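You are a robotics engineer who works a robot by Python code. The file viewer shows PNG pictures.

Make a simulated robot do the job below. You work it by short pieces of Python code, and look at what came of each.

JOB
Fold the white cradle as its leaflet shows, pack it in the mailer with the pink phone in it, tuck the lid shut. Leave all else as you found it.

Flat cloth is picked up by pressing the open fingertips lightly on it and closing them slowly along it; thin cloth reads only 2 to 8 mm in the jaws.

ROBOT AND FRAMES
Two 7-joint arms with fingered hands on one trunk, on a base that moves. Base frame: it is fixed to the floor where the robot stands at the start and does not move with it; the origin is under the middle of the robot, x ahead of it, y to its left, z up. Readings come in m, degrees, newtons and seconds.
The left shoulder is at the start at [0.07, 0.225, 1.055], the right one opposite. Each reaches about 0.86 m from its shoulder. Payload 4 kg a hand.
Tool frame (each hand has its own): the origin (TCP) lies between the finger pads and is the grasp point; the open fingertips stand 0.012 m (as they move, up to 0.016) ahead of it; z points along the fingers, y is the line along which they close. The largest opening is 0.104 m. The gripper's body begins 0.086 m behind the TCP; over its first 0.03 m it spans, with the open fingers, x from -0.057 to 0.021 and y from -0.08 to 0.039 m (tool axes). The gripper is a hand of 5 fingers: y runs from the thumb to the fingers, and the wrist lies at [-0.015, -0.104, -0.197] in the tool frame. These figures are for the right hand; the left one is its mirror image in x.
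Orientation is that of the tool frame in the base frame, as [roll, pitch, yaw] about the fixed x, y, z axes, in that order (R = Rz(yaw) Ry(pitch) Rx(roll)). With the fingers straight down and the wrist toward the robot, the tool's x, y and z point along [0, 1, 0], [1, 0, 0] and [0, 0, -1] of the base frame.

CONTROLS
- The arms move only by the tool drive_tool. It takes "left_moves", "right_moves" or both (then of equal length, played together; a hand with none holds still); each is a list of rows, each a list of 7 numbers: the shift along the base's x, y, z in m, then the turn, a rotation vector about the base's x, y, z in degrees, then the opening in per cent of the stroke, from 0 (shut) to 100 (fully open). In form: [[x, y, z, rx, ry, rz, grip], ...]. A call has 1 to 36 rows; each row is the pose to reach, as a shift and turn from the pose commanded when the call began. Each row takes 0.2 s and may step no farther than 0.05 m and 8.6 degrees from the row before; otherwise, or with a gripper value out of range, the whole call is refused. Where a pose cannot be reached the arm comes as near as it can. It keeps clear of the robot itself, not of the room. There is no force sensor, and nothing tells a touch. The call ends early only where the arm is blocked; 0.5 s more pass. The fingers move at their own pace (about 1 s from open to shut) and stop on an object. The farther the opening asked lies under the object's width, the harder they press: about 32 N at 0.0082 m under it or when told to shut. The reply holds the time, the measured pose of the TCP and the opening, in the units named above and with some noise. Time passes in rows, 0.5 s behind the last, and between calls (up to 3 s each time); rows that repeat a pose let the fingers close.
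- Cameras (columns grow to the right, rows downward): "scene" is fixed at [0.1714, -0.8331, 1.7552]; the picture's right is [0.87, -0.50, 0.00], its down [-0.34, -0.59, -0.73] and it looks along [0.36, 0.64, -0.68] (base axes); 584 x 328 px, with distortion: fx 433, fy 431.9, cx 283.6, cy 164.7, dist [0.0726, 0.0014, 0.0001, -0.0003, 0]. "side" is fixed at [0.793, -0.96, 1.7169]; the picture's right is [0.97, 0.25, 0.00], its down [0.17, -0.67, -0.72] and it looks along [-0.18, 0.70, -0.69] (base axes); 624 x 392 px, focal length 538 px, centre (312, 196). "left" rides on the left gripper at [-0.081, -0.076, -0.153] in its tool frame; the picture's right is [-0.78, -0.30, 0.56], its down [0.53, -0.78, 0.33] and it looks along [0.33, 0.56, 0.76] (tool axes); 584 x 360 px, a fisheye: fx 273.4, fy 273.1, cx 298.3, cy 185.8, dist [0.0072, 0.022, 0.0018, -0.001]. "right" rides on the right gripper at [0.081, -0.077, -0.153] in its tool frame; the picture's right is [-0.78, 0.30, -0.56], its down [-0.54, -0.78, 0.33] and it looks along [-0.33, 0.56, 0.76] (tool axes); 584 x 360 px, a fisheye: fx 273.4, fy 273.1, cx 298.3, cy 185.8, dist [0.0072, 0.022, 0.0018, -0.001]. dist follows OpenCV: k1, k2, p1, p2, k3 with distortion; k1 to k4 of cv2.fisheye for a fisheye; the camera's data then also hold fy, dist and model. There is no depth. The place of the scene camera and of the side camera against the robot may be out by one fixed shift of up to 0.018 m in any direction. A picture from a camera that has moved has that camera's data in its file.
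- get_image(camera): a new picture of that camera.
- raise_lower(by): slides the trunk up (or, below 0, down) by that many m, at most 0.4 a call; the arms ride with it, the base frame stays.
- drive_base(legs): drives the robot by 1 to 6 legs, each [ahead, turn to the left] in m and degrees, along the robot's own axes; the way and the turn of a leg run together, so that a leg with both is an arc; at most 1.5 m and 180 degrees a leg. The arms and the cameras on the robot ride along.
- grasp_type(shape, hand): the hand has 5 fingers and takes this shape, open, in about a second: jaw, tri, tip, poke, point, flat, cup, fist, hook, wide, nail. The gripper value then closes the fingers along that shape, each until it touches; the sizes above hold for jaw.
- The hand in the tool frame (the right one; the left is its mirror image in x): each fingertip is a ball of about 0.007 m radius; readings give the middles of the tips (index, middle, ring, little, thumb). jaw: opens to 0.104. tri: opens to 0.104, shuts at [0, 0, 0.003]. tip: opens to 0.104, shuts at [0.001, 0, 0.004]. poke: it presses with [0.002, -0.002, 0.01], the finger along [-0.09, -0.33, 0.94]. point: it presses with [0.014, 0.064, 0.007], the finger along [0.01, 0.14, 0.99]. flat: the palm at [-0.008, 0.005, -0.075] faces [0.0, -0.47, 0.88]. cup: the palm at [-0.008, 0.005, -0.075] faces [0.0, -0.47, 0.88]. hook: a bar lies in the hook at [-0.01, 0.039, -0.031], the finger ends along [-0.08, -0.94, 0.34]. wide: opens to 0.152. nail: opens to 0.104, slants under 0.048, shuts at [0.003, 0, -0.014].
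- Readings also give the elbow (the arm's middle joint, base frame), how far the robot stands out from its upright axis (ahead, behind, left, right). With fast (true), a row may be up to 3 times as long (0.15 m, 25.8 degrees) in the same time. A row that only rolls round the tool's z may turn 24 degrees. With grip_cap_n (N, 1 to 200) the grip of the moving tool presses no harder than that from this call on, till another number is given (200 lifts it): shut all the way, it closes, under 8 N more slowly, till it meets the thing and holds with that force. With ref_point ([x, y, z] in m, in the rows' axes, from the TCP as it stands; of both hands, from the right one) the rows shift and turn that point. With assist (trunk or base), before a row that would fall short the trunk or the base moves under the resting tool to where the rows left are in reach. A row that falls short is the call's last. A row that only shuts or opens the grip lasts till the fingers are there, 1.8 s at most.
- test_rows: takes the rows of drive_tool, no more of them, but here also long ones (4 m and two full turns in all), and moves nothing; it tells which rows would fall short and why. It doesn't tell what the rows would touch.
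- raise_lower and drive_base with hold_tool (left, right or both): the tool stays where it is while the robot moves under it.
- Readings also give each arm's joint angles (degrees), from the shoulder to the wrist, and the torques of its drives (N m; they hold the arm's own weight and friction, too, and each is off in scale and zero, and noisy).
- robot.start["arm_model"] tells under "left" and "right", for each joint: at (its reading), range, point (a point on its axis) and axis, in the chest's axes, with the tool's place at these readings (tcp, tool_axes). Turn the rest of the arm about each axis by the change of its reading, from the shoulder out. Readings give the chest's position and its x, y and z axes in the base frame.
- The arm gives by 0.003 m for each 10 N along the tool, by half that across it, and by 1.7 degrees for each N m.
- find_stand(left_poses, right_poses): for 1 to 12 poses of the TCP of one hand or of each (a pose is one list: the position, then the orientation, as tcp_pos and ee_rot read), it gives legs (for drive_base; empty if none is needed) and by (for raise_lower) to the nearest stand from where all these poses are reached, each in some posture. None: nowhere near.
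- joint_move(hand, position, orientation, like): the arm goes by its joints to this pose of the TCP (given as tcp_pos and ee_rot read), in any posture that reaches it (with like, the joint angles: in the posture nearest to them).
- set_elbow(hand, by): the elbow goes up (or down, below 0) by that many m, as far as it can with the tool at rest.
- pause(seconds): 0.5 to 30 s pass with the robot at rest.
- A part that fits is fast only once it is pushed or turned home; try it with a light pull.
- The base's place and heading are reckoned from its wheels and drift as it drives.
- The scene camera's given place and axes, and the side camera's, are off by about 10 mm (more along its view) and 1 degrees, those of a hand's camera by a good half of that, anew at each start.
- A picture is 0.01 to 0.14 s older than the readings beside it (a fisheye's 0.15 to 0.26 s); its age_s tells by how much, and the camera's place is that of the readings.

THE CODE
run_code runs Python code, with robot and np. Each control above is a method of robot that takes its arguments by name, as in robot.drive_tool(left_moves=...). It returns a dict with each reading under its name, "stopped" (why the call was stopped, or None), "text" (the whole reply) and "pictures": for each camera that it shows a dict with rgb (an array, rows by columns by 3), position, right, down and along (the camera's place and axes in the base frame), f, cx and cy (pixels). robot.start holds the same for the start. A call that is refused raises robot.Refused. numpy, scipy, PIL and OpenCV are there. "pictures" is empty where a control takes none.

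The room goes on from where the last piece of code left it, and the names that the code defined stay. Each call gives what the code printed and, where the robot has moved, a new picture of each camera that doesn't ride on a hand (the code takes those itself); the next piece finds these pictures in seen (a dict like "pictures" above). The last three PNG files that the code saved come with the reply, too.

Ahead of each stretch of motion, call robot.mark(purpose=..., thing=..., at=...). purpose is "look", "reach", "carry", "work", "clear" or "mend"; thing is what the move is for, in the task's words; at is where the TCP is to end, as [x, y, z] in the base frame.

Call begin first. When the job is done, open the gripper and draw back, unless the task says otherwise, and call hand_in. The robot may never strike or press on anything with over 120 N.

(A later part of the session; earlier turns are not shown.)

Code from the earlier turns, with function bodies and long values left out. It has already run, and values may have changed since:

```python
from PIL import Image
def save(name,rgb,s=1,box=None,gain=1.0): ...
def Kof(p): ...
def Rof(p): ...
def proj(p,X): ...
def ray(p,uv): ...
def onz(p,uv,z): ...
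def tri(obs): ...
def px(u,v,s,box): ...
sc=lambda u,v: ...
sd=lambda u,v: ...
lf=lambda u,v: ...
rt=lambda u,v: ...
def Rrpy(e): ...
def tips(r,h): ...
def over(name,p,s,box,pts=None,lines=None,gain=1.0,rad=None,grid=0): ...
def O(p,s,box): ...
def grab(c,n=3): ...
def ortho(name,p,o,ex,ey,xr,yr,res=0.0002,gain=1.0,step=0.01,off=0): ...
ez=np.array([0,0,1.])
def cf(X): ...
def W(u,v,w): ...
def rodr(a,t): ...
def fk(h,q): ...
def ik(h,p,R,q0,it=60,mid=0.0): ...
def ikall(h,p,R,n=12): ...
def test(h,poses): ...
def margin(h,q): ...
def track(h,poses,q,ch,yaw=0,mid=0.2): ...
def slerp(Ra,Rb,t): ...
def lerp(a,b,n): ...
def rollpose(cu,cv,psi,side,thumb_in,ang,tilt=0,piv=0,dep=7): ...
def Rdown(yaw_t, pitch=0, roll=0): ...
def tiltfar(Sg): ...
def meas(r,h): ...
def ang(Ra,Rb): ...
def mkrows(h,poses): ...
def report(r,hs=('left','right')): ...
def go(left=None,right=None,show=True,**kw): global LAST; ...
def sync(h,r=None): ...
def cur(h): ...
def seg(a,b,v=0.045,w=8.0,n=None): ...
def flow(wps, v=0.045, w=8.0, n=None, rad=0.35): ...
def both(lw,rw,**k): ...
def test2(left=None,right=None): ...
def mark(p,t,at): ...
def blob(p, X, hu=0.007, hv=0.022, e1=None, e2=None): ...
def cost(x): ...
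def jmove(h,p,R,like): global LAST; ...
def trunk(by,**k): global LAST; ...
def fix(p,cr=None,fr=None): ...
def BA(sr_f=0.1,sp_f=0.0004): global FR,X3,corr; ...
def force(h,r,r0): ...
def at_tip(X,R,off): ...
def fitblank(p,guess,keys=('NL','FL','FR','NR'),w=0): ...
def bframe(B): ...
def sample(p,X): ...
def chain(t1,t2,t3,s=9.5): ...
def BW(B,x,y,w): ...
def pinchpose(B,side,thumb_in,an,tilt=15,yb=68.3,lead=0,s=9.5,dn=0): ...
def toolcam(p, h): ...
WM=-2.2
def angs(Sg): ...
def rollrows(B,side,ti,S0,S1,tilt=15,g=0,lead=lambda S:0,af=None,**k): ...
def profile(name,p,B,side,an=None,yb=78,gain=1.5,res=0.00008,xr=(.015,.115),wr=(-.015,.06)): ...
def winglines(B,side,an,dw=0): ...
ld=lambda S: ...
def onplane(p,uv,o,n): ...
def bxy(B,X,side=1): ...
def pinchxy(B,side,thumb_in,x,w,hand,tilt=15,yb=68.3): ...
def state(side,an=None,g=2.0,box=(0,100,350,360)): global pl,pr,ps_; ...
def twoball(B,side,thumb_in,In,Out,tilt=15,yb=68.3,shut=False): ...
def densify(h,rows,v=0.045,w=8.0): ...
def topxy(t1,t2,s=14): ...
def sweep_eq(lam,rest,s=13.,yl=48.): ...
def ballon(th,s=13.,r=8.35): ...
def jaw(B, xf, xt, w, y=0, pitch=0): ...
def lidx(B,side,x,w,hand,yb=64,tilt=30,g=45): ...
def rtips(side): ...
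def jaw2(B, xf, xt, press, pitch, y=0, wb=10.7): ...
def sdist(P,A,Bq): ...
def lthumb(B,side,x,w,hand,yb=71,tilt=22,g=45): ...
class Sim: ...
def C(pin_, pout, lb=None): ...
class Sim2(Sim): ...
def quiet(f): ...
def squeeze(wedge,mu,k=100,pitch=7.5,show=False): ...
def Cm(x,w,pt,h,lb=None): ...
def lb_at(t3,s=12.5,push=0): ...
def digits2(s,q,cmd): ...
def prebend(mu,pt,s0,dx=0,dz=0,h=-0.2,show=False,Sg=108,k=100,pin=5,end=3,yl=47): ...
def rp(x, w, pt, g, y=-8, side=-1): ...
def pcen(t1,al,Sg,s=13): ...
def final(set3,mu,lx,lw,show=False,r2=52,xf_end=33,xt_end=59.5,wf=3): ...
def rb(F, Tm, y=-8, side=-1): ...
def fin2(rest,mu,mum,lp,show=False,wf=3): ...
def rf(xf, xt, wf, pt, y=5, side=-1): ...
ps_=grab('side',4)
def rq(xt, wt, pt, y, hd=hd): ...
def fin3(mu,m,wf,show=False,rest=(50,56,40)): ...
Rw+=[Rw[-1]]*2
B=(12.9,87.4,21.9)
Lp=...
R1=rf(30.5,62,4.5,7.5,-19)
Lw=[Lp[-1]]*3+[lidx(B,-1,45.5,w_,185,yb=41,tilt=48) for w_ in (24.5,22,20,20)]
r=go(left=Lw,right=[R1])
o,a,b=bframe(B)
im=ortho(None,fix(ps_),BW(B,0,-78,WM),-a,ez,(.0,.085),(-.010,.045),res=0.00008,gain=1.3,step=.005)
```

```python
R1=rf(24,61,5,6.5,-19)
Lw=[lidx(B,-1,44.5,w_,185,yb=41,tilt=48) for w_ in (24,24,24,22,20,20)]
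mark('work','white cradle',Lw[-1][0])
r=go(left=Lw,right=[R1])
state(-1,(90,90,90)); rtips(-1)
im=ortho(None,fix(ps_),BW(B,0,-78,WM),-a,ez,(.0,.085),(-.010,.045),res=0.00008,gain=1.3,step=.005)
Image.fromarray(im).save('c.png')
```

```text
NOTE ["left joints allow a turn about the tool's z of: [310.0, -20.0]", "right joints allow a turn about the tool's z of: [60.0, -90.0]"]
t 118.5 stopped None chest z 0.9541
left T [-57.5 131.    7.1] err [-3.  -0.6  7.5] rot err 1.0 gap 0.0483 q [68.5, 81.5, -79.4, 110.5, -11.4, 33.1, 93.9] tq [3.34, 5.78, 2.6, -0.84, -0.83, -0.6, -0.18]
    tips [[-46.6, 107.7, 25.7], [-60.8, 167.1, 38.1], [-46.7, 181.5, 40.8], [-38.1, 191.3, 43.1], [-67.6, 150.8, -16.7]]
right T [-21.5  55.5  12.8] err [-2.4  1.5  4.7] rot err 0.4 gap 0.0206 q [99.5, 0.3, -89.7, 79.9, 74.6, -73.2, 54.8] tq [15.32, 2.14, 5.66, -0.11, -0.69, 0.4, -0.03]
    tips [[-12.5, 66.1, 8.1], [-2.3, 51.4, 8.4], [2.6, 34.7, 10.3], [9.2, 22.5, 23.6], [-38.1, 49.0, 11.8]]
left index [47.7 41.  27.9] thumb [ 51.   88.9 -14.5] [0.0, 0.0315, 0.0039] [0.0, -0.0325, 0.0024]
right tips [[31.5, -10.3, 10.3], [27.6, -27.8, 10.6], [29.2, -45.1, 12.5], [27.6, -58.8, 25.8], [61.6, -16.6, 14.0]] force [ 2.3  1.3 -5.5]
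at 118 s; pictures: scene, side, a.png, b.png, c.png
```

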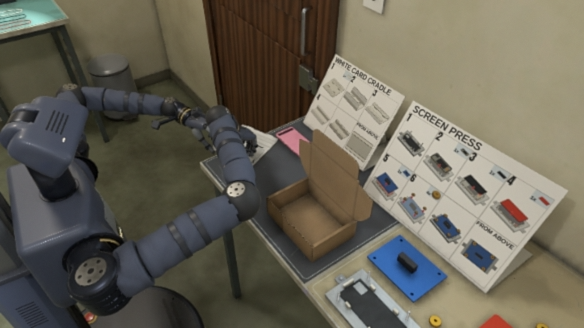

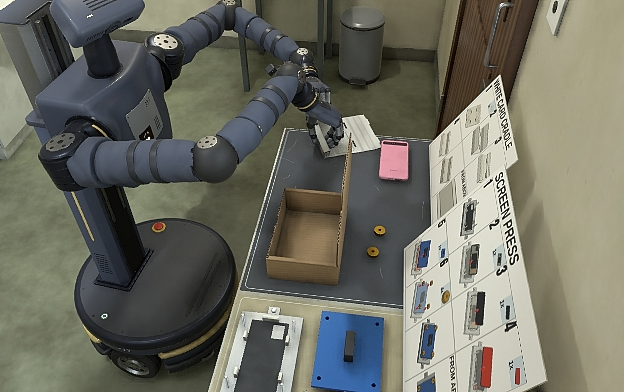

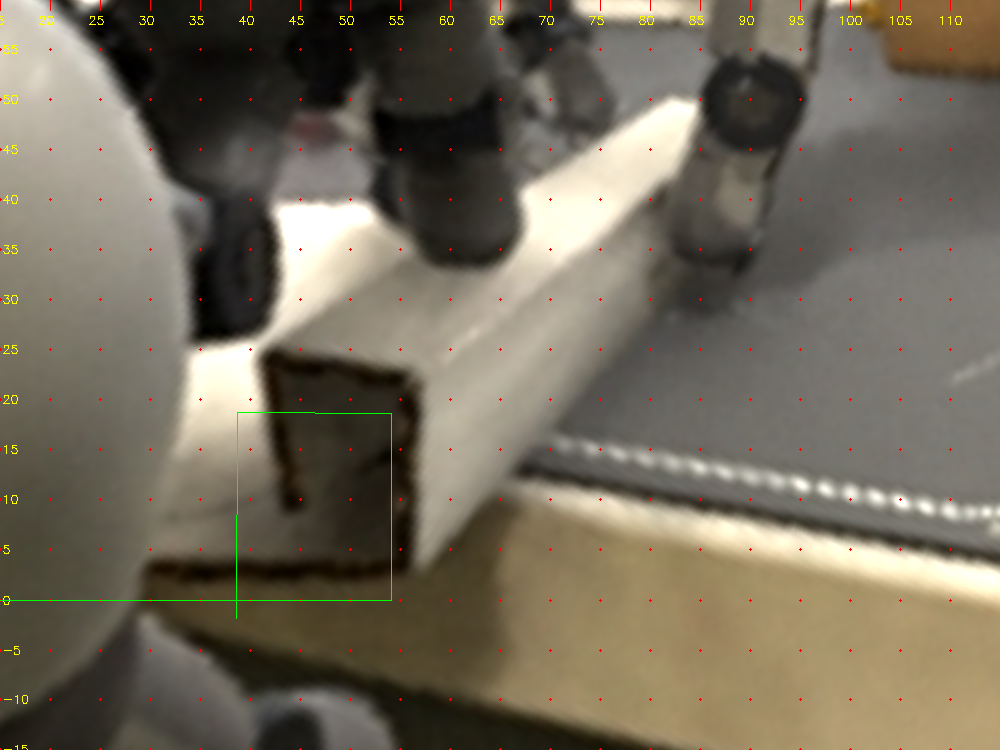

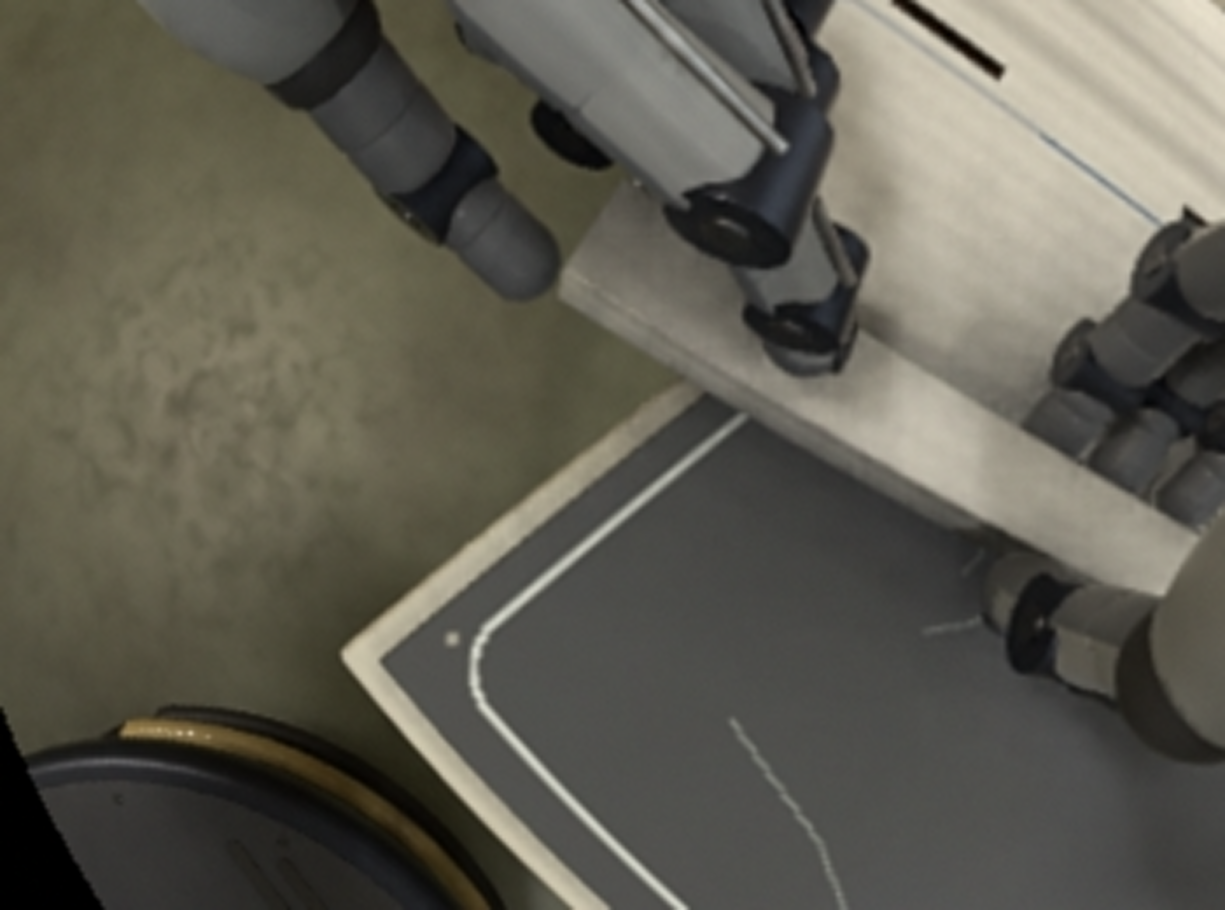

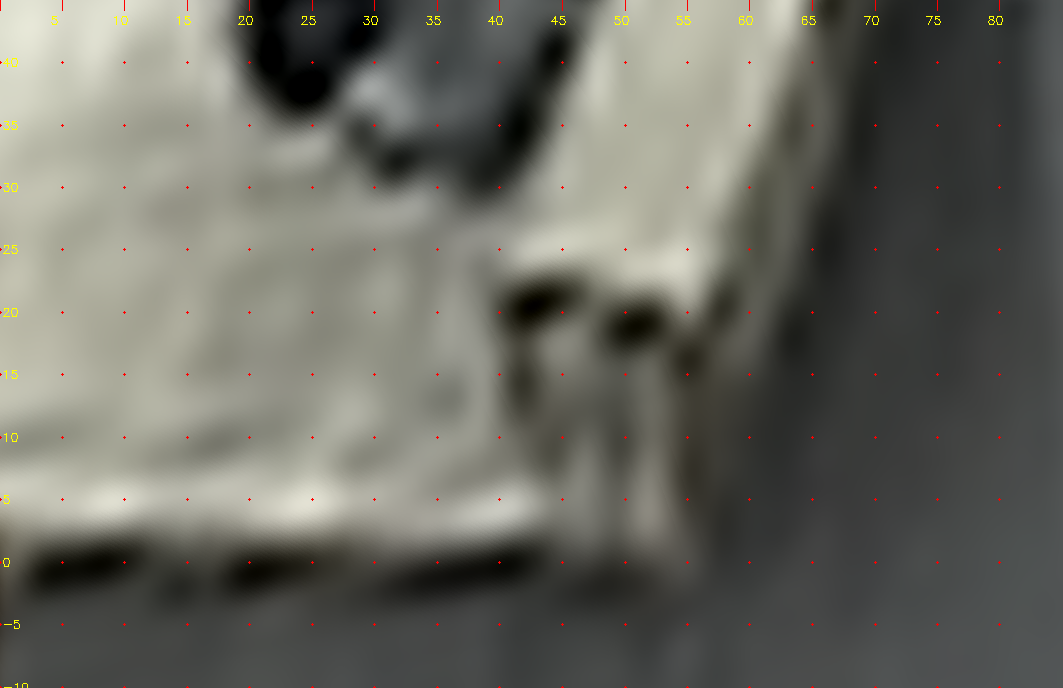

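```python
Lw=[lidx(B,-1,45,w_,185,yb=41,tilt=48) for w_ in (26,30.5)]
mark('mend','white cradle',Lw[-1][0])
r=go(left=Lw)
state(-1,(90,90,90)); rtips(-1)
pl=grab('left',5)
im=profile(None,pl,B,-1,None,yb=74,gain=2.0,res=0.00005,xr=(.020,.068),wr=(-.005,.035)); Image.fromarray(im).save('c.png')
```

```text
NOTE ["left joints allow a turn about the tool's z of: [310.0, -20.0]"]
t 119.4 stopped None chest z 0.953
left T [-56.3 130.4  13.6] err [-1.3 -1.1  3.5] rot err 0.2 gap 0.0435 q [70.1, 81.5, -79.6, 110.9, -14.2, 32.9, 97.9] tq [7.76, 5.96, 6.05, 0.56, 0.34, -0.12, -0.01]
    tips [[-47.9, 111.7, 27.6], [-59.4, 166.1, 45.1], [-45.4, 180.4, 47.9], [-36.9, 190.3, 50.2], [-66.7, 150.5, -9.9]]
left index [47.3 45.2 29.8] thumb [50.3 88.2 -7.7] [-0.0004, 0.0246, 0.0033] [0.0, -0.0325, 0.0024]
right tips [[30.8, -12.8, 12.1], [28.1, -29.6, 11.1], [29.7, -46.9, 12.9], [28.2, -60.7, 26.3], [62.4, -19.0, 16.2]] force [ 3.6  0.9 -7.4]
at 119 s; pictures: scene, side, a.png, b.png, c.png
```

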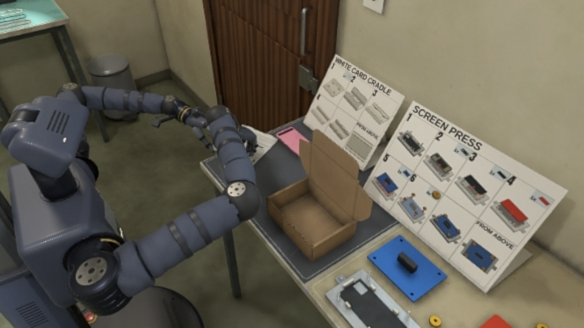

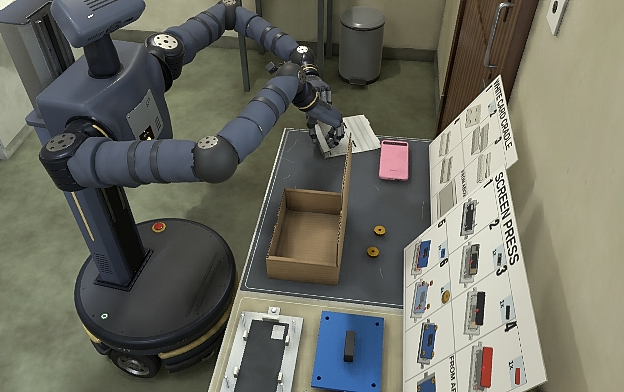

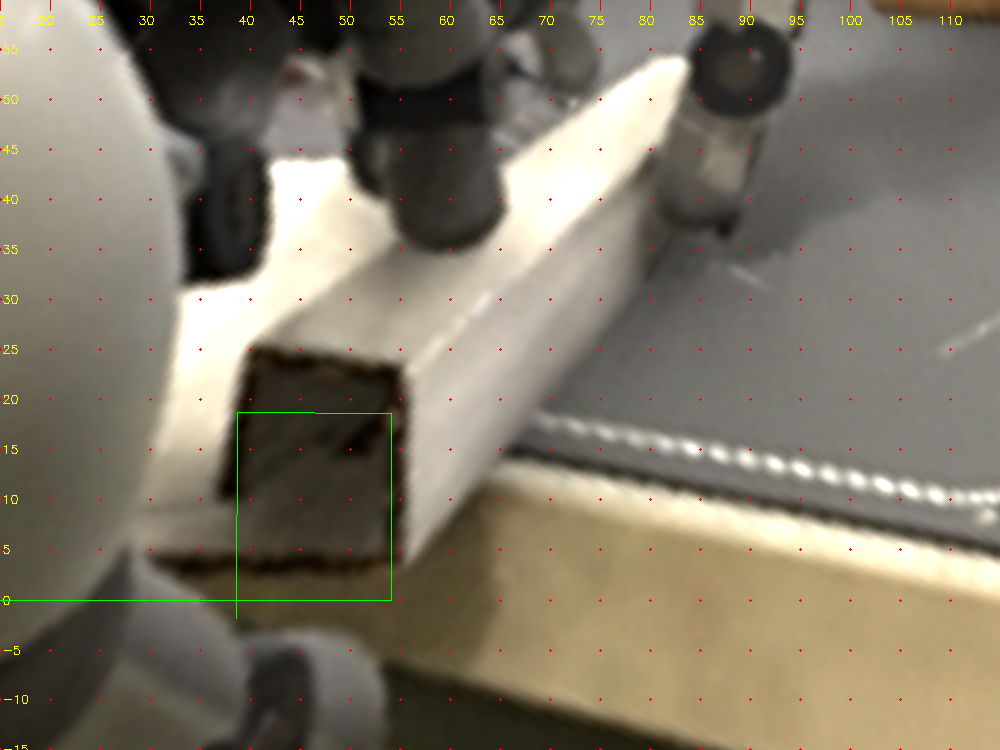

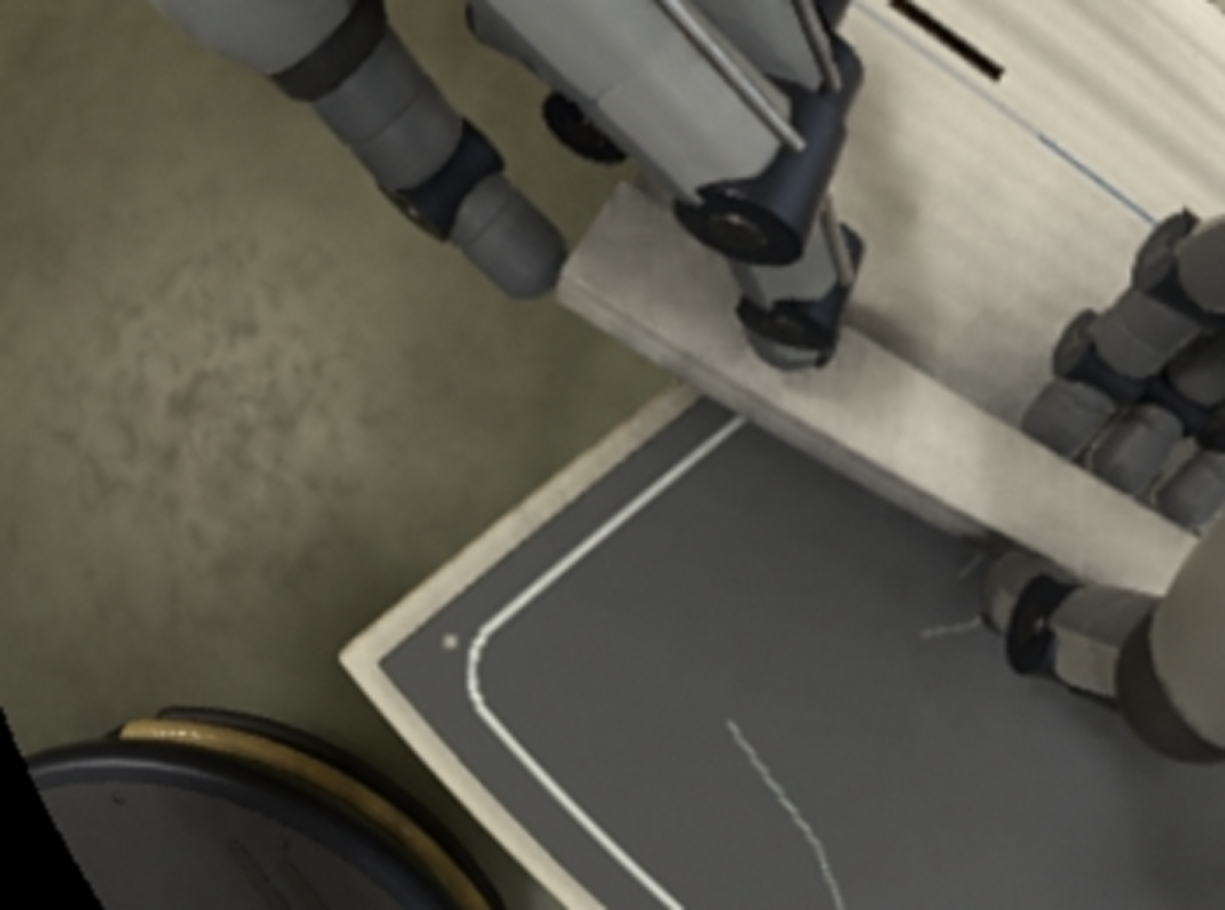

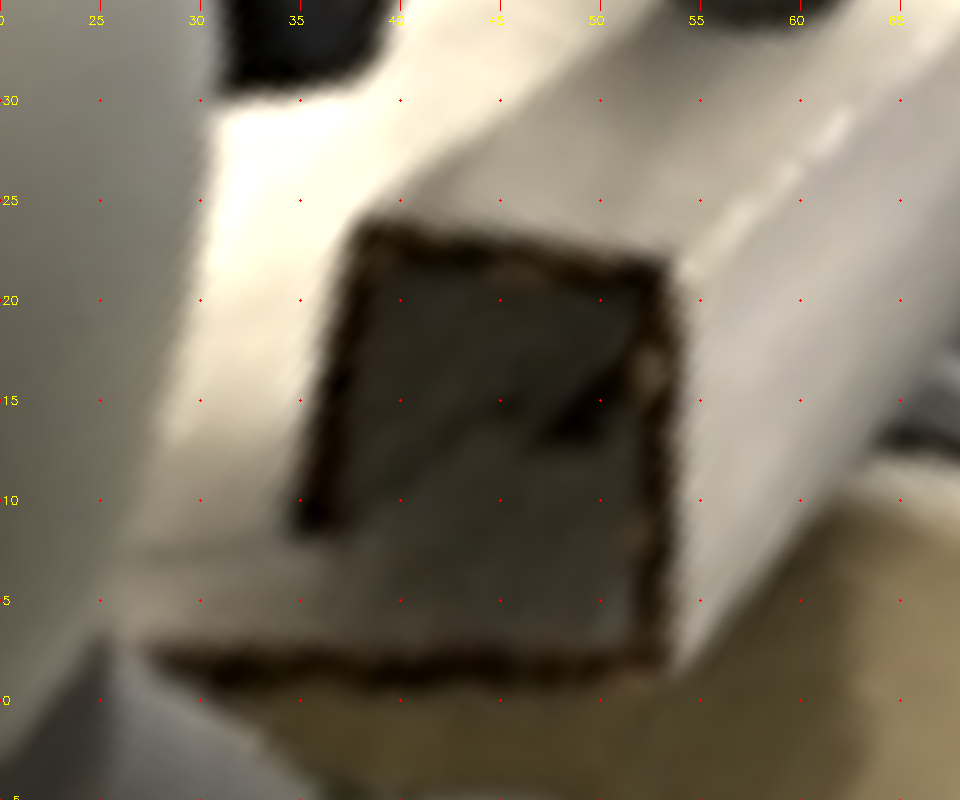

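```python
Lw=[lidx(B,-1,44,w_,185,yb=41,tilt=48) for w_ in (25,21,20,19.5,19,19,19)]
Rw=[rf(24+d,61+d,5,6.5,-19) for d in (0,0,2,4,6,7.5,7.5)]
mark('work','white cradle',Rw[-1][0])
r=go(left=Lw,right=Rw)
state(-1,(90,90,90)); rtips(-1)
im=ortho(None,fix(ps_),BW(B,0,-78,WM),-a,ez,(.0,.085),(-.010,.045),res=0.00008,gain=1.3,step=.005)
Image.fromarray(im).save('c.png')
```

```text
NOTE ["left joints allow a turn about the tool's z of: [310.0, -20.0]", "right joints allow a turn about the tool's z of: [60.0, -100.0]"]
t 121.3 stopped None chest z 0.9539
left T [-57.8 133.1   5.9] err [-3.7  1.4  7.3] rot err 1.2 gap 0.0483 q [68.1, 81.7, -79.1, 110.4, -11.1, 33.5, 93.5] tq [3.33, 4.74, 2.57, -1.29, -1.0, -1.06, -0.26]
    tips [[-47.1, 109.8, 23.8], [-61.1, 169.4, 36.7], [-47.0, 183.7, 39.5], [-38.5, 193.5, 41.7], [-67.8, 152.9, -18.0]]
right T [-24.3  52.5  13. ] err [1.7 1.2 4.9] rot err 1.0 gap 0.0235 q [99.7, 1.1, -89.7, 81.5, 74.0, -73.2, 55.9] tq [13.12, 0.57, 4.44, 2.04, 1.05, -0.94, -0.17]
    tips [[-11.0, 64.7, 8.6], [-4.9, 48.2, 7.5], [1.1, 32.3, 10.2], [6.1, 19.3, 23.9], [-40.4, 46.1, 12.3]]
left index [47.4 43.1 26. ] thumb [ 50.5  90.9 -15.8] [-0.0002, 0.031, 0.0045] [0.0, -0.0325, 0.0024]
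right tips [[30.6, -12.1, 10.8], [31.1, -29.7, 9.7], [31.5, -46.7, 12.4], [31.7, -60.6, 26.1], [64.9, -18.4, 14.5]] force [-6.9 -2.8 -7.5]
at 121 s; pictures: scene, side, a.png, b.png, c.png
```

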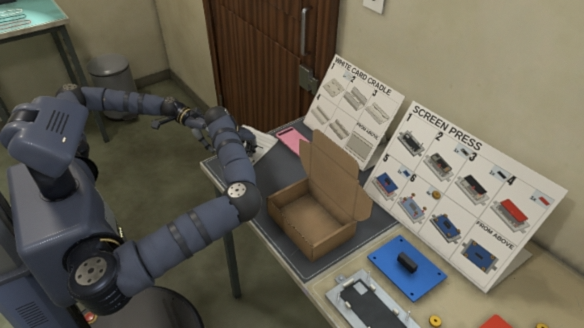

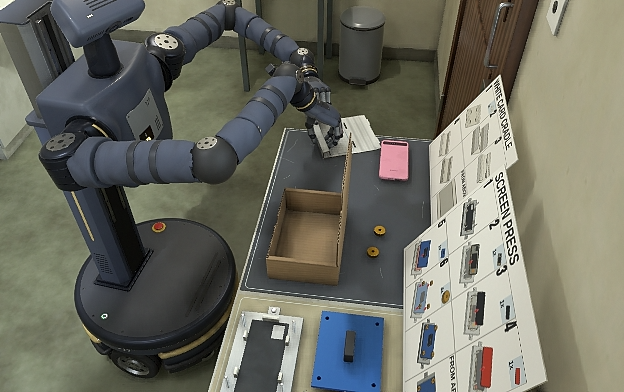

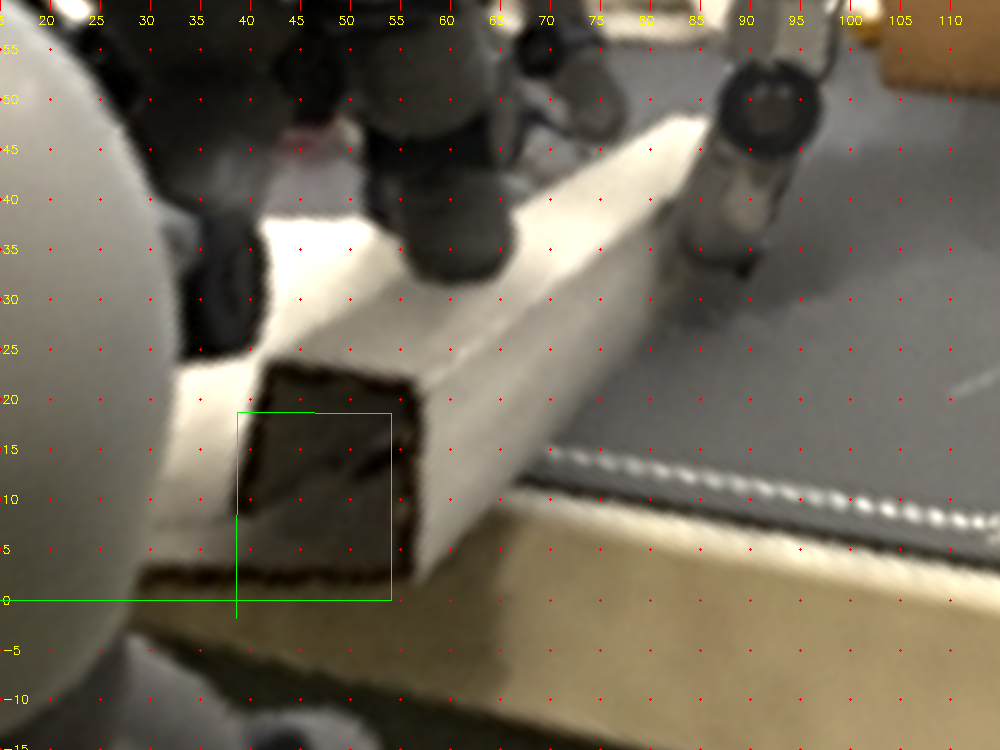

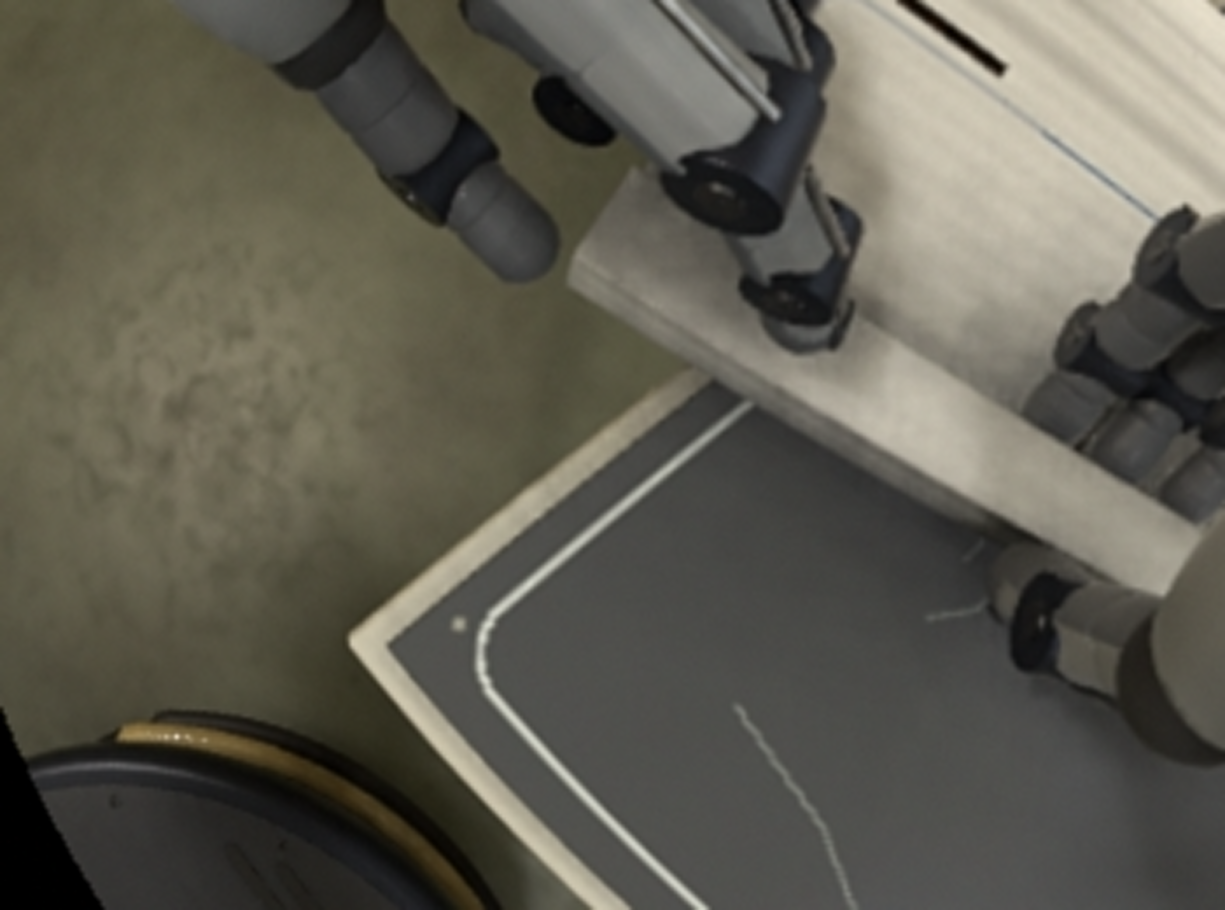

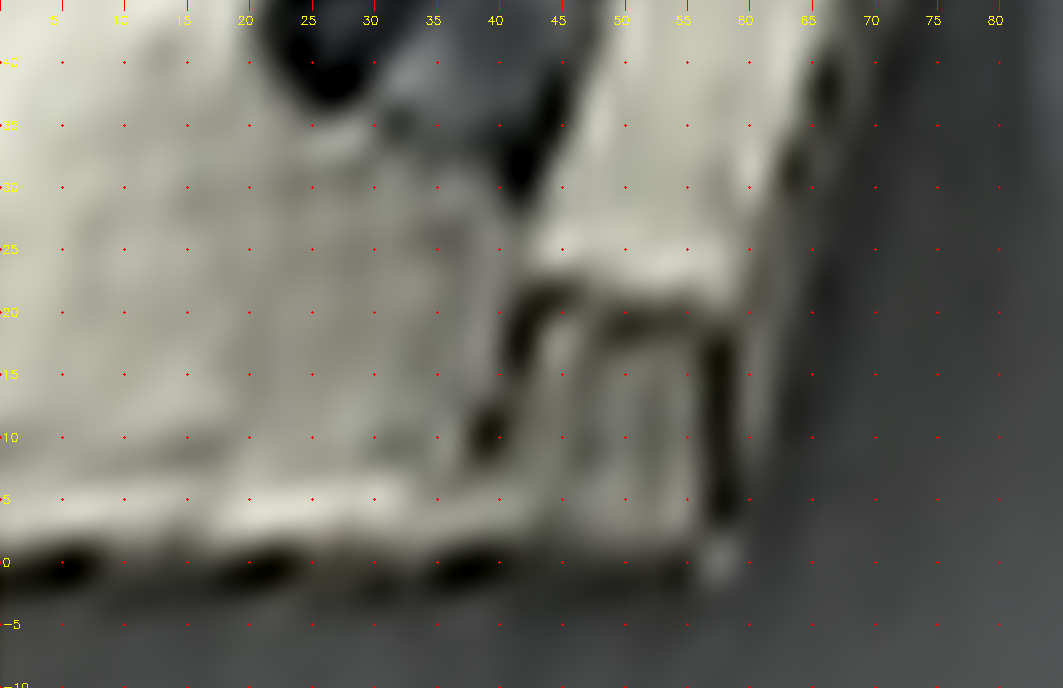

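```python
Rw=[rf(32.5,63.5,6,7,-19),rf(34.7,61.3,6,7.5,-19)]; Rw+=[Rw[-1]]*3
print([round(x[2],1) for x in Rw])
mark('work','white cradle',Rw[-1][0])
r=go(right=Rw,grip_cap_n=20)
state(-1,(90,90,90)); rtips(-1)
im=ortho(None,fix(ps_),BW(B,0,-78,WM),-a,ez,(.0,.085),(-.010,.045),res=0.00008,gain=1.3,step=.005)
Image.fromarray(im).save('c.png')
```

```text
[np.float64(15.6), np.float64(11.4), np.float64(11.4), np.float64(11.4), np.float64(11.4)]
NOTE ["right joints allow a turn about the tool's z of: [60.0, -90.0]"]
t 122.7 stopped None chest z 0.9539
right T [-24.   52.3  12.8] err [0.2 0.2 4.1] rot err 0.8 gap 0.0182 q [99.5, 0.5, -89.2, 79.9, 75.4, -73.8, 54.4] tq [14.44, 0.65, 5.43, 1.0, 0.15, -0.29, -0.11]
    tips [[-12.8, 62.7, 8.0], [-6.2, 47.4, 7.5], [-0.8, 31.7, 11.2], [8.4, 18.8, 23.1], [-37.2, 47.3, 11.8]]
left index [45.1 40.9 29.6] thumb [ 49.6  89.4 -13.7] [0.001, 0.0326, 0.0038] [0.0, -0.0325, 0.0024]
right tips [[33.1, -13.4, 10.2], [32.6, -30.0, 9.7], [33.5, -46.6, 13.4], [29.8, -61.9, 25.3], [61.4, -18.5, 14.0]] force [-2.7 -0.7 -5.8]
at 123 s; pictures: scene, side, a.png, b.png, c.png
```

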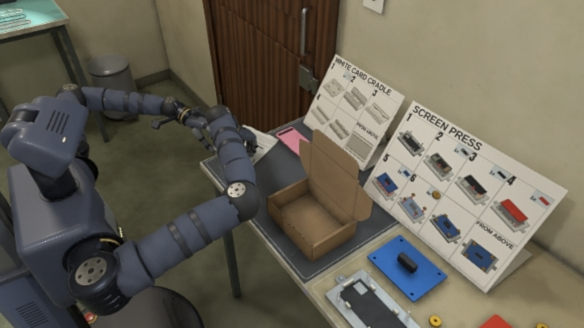

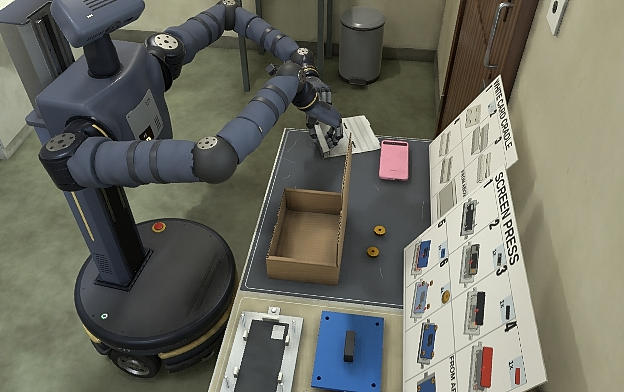

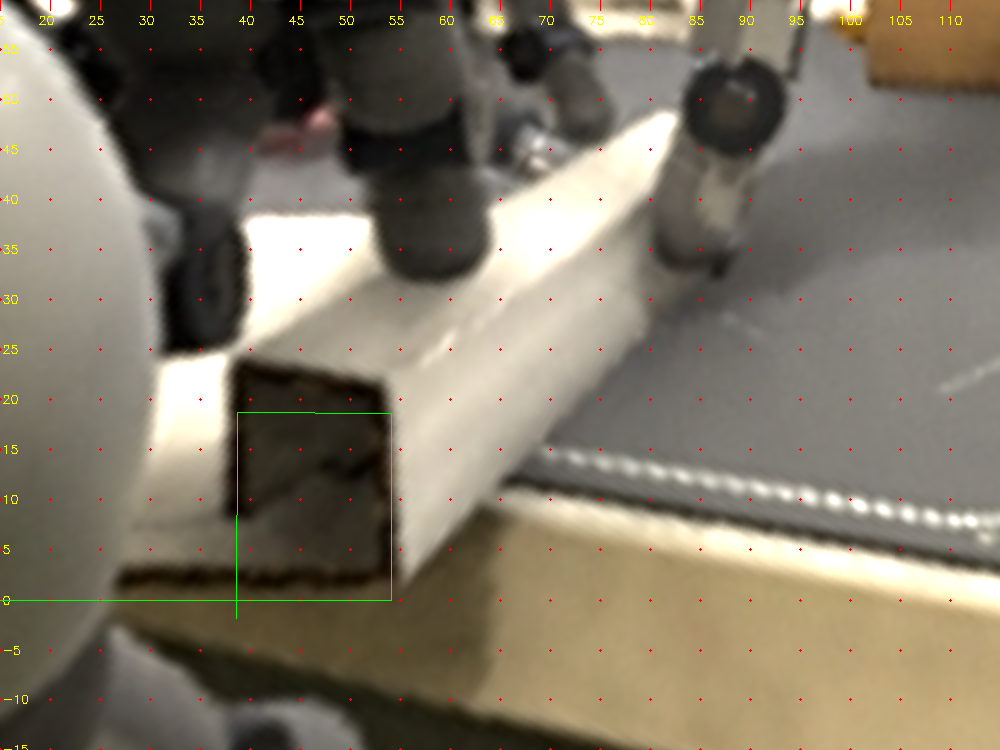

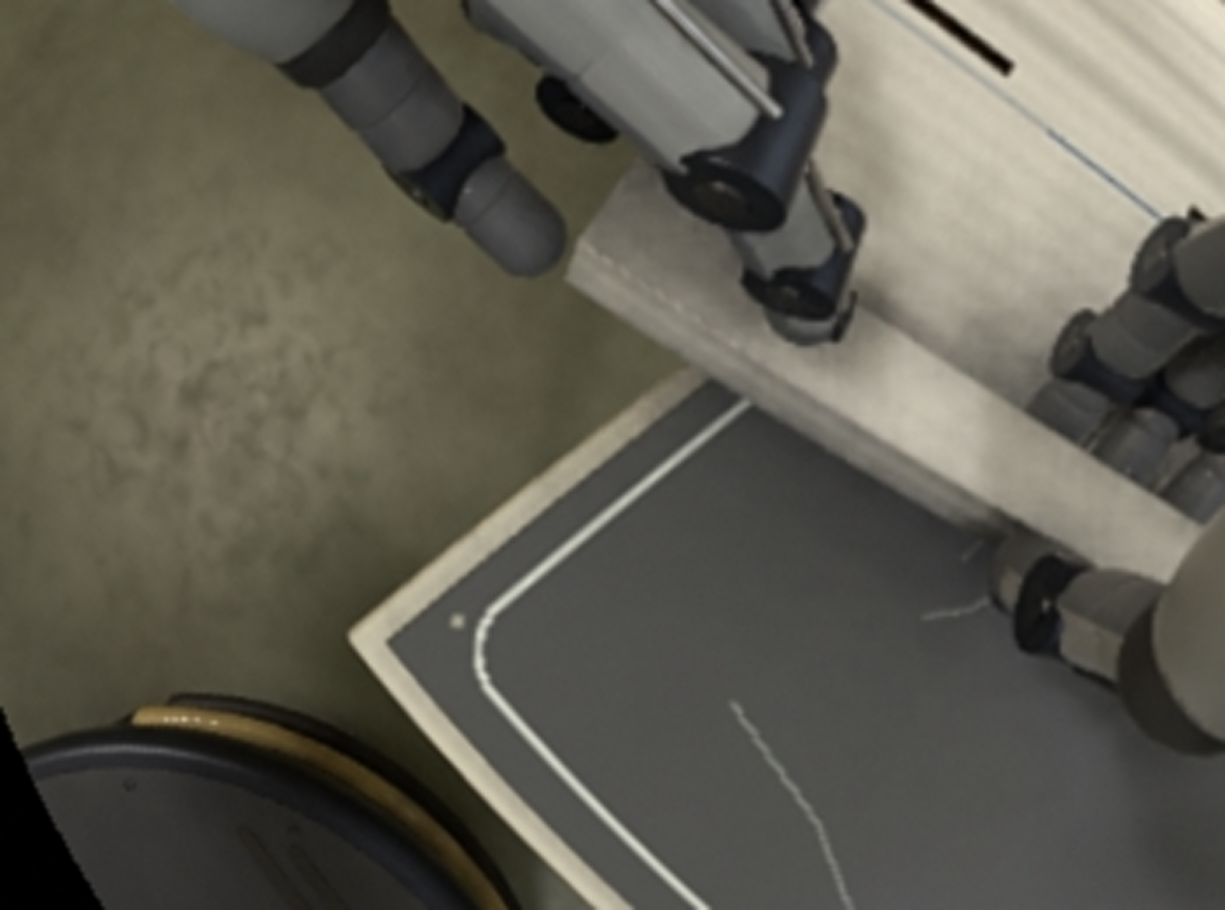

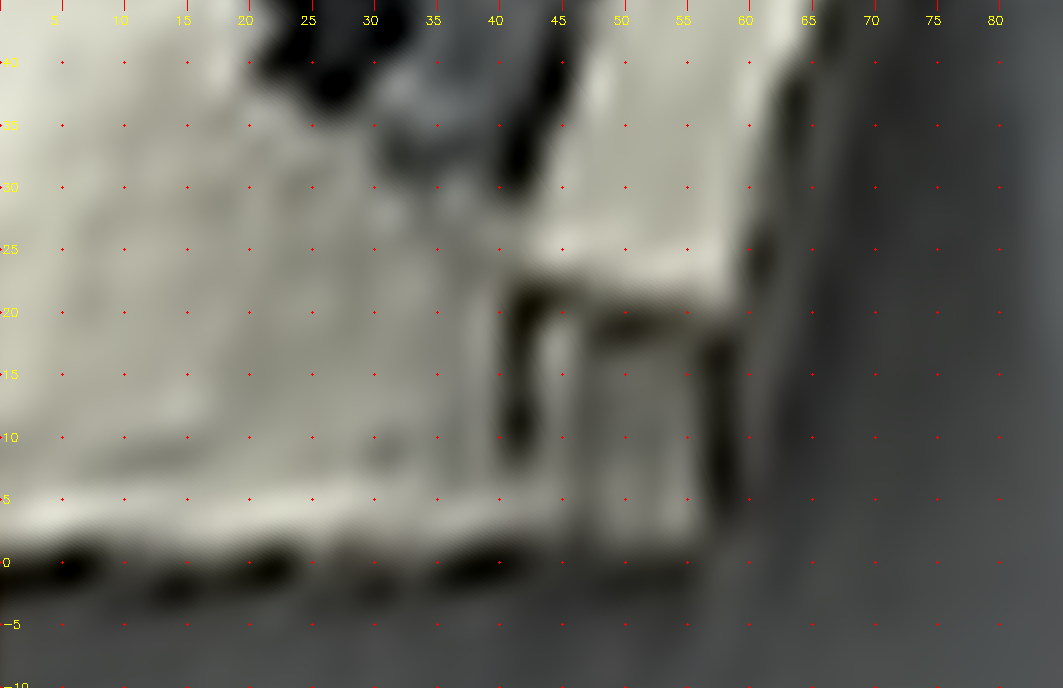

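```python
Rw=[rf(37.2,60.4,6,7.5,-19)]*3
print([round(x[2],1) for x in Rw])
mark('work','white cradle',Rw[-1][0])
r=go(right=Rw,grip_cap_n=25)
print([l for l in r['text'].split('\n') if 'click' in l.lower() or 'hear' in l.lower()])
state(-1,(90,90,90)); rtips(-1)
im=ortho(None,fix(ps_),BW(B,0,-78,WM),-a,ez,(.0,.085),(-.010,.045),res=0.00008,gain=1.3,step=.005)
Image.fromarray(im).save('c.png')
```

```text
[np.float64(8.1), np.float64(8.1), np.float64(8.1)]
NOTE ["right joints allow a turn about the tool's z of: [60.0, -90.0]"]
t 123.5 stopped None chest z 0.9539
right T [-24.5  52.2  12.9] err [0.4 0.5 4.4] rot err 0.6 gap 0.0164 q [99.4, 0.6, -89.2, 79.9, 75.5, -73.8, 54.4] tq [14.32, 0.75, 5.46, 0.18, -0.21, -0.09, -0.1]
    tips [[-13.6, 62.9, 8.5], [-7.9, 47.3, 9.0], [-1.2, 32.5, 10.4], [5.6, 18.1, 22.8], [-36.7, 47.7, 12.8]]
[]
left index [44.9 43.3 26.7] thumb [ 48.3  90.4 -15.6] [-0.0004, 0.0309, 0.0037] [0.0, -0.0325, 0.0024]
right tips [[33.7, -12.9, 10.7], [34.3, -29.5, 11.2], [33.6, -45.7, 12.6], [32.6, -61.6, 25.0], [60.8, -18.3, 15.0]] force [-0.5  0.  -6.3]
at 124 s; pictures: scene, side, a.png, b.png, c.png
```

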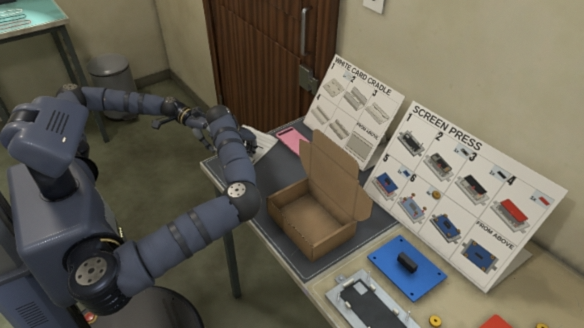

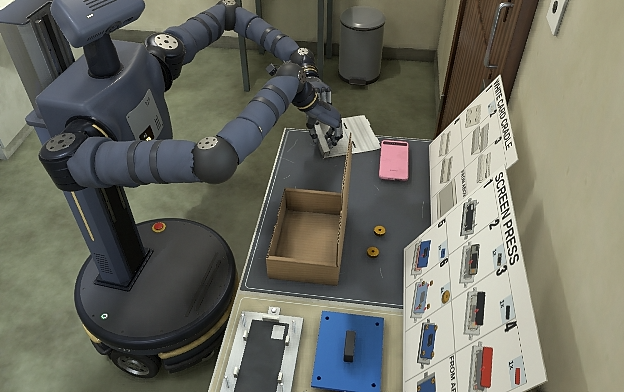

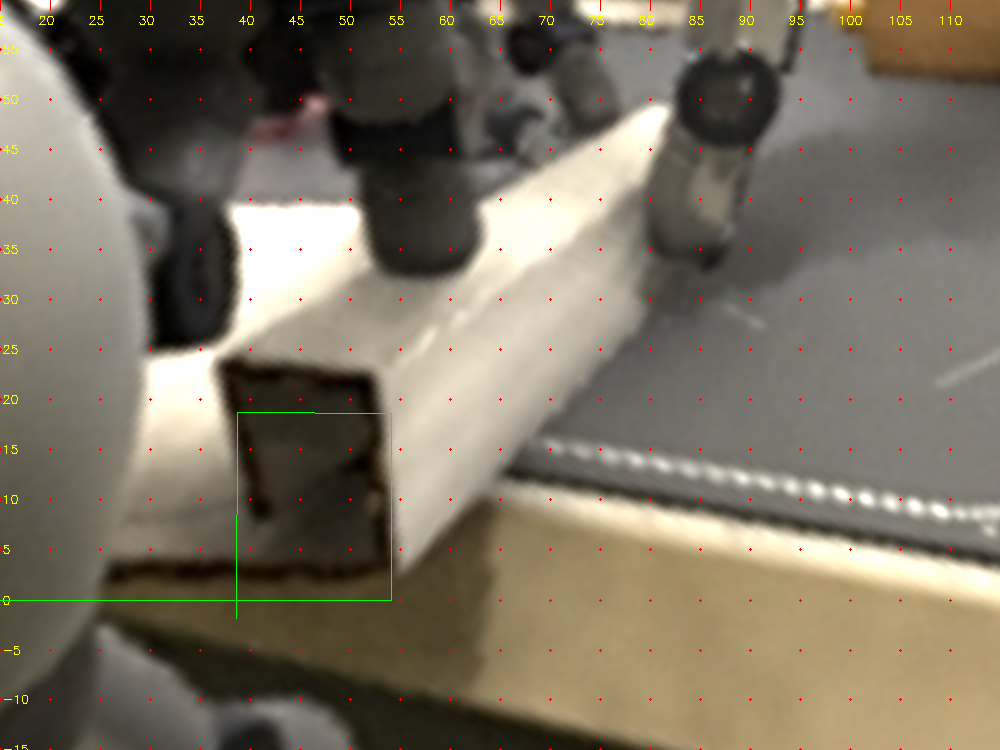

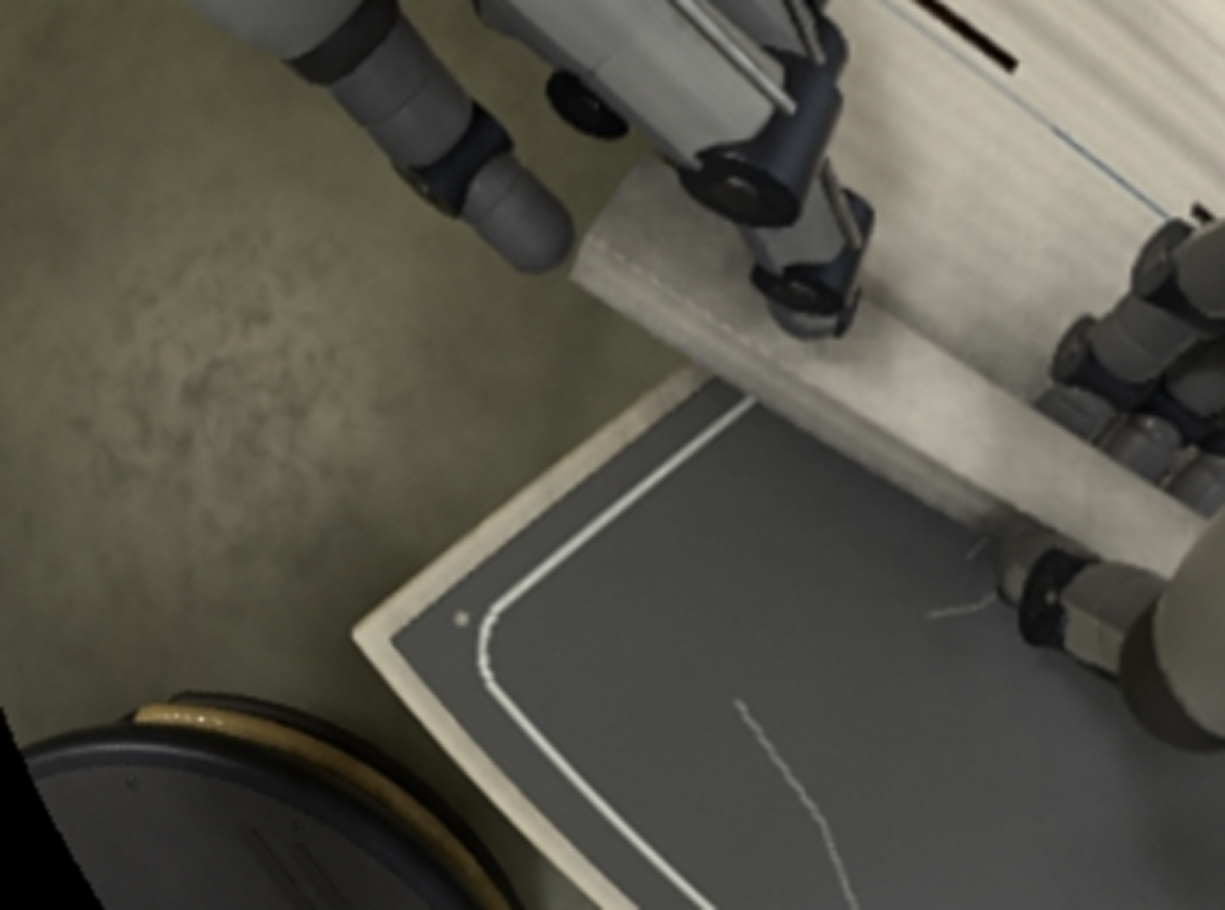

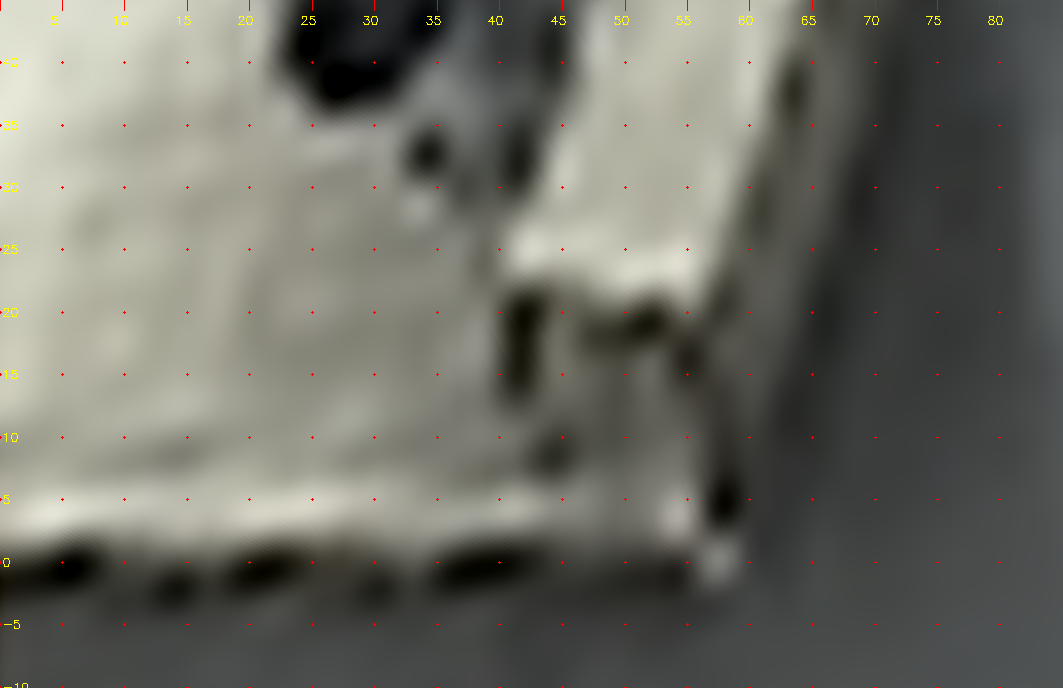

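```python
Rw=[rf(29.5,64.5,7,7,-19)]*4
Lw=[lidx(B,-1,44,w_,185,yb=40,tilt=48) for w_ in (19,17.5,16.5,16.5)]
mark('work','white cradle',Lw[-1][0])
r=go(left=Lw,right=Rw)
print(r['text'][:200],[k for k in r.keys()])
state(-1,(90,90,90)); rtips(-1)
im=ortho(None,fix(ps_),BW(B,0,-78,WM),-a,ez,(.0,.085),(-.010,.045),res=0.00008,gain=1.3,step=.005)
Image.fromarray(im).save('c.png')
```

```text
NOTE ["left joints allow a turn about the tool's z of: [310.0, -20.0]", "right joints allow a turn about the tool's z of: [60.0, -90.0]"]
t 124.8 stopped None chest z 0.9539
left T [-55.3 133.4   6.6] err [-1.6  2.5 10.5] rot err 1.4 gap 0.0476 q [67.9, 81.4, -79.0, 110.2, -10.9, 33.0, 93.3] tq [1.37, 4.09, 0.62, 0.31, -1.43, -0.02, -0.19]
    tips [[-45.2, 110.9, 23.8], [-58.9, 169.6, 37.4], [-45.0, 184.1, 40.2], [-36.5, 194.0, 42.4], [-65.4, 153.0, -17.3]]
right T [-24.7  52.4  13.1] err [-1.5  0.1  3. ] rot err 0.6 gap 0.021 q [99.5, 0.5, -89.5, 80.4, 74.9, -73.8, 54.8] tq [15.97, 1.58, 6.01, 0.44, -0.33, 0.25, -0.06]
    tips [[-13.2, 63.7, 8.6], [-6.5, 47.8, 8.3], [-1.2, 32.8, 11.2], [7.8, 19.6, 23.7], [-39.0, 46.5, 12.0]]
clock: 124.8
left_tcp_pos: [0.492, 0.2219, 0.811]
left_ee_rot: [136.7, 4.7, 28.4]
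left_finger_gap: 0.0476
left_shape: tip
left_fingertips: [[-0.0005, 0.0297, 0.0044], [0.0077, -0.0038, -0.0469], [0.02 ['stopped', 'text', 'clock', 'left_tcp_pos', 'left_ee_rot', 'left_finger_gap', 'left_shape', 'left_fingertips', 'left_joint angles', 'left_joint torques', 'left_elbow', 'right_tcp_pos', 'right_ee_rot', 'right_finger_gap', 'right_shape', 'right_fingertips', 'right_joint angles', 'right_joint torques', 'right_elbow', "left joints allow a turn about the tool's z of", "right joints allow a turn about the tool's z of", 'trunk travel left (down, up)', 'robot x, y, heading', 'stands out', 'chest position', 'chest axes', 'pictures']
left index [45.1 43.5 26. ] thumb [ 48.2  90.1 -15.1] [-0.0005, 0.0297, 0.0044] [0.0, -0.0325, 0.0024]
right tips [[33.1, -12.2, 10.8], [32.8, -29.5, 10.5], [33.5, -45.4, 13.4], [30.0, -61.0, 25.9], [63.4, -18.6, 14.2]] force [-0.2  0.5 -4. ]
at 125 s; pictures: scene, side, a.png, b.png, c.png
```

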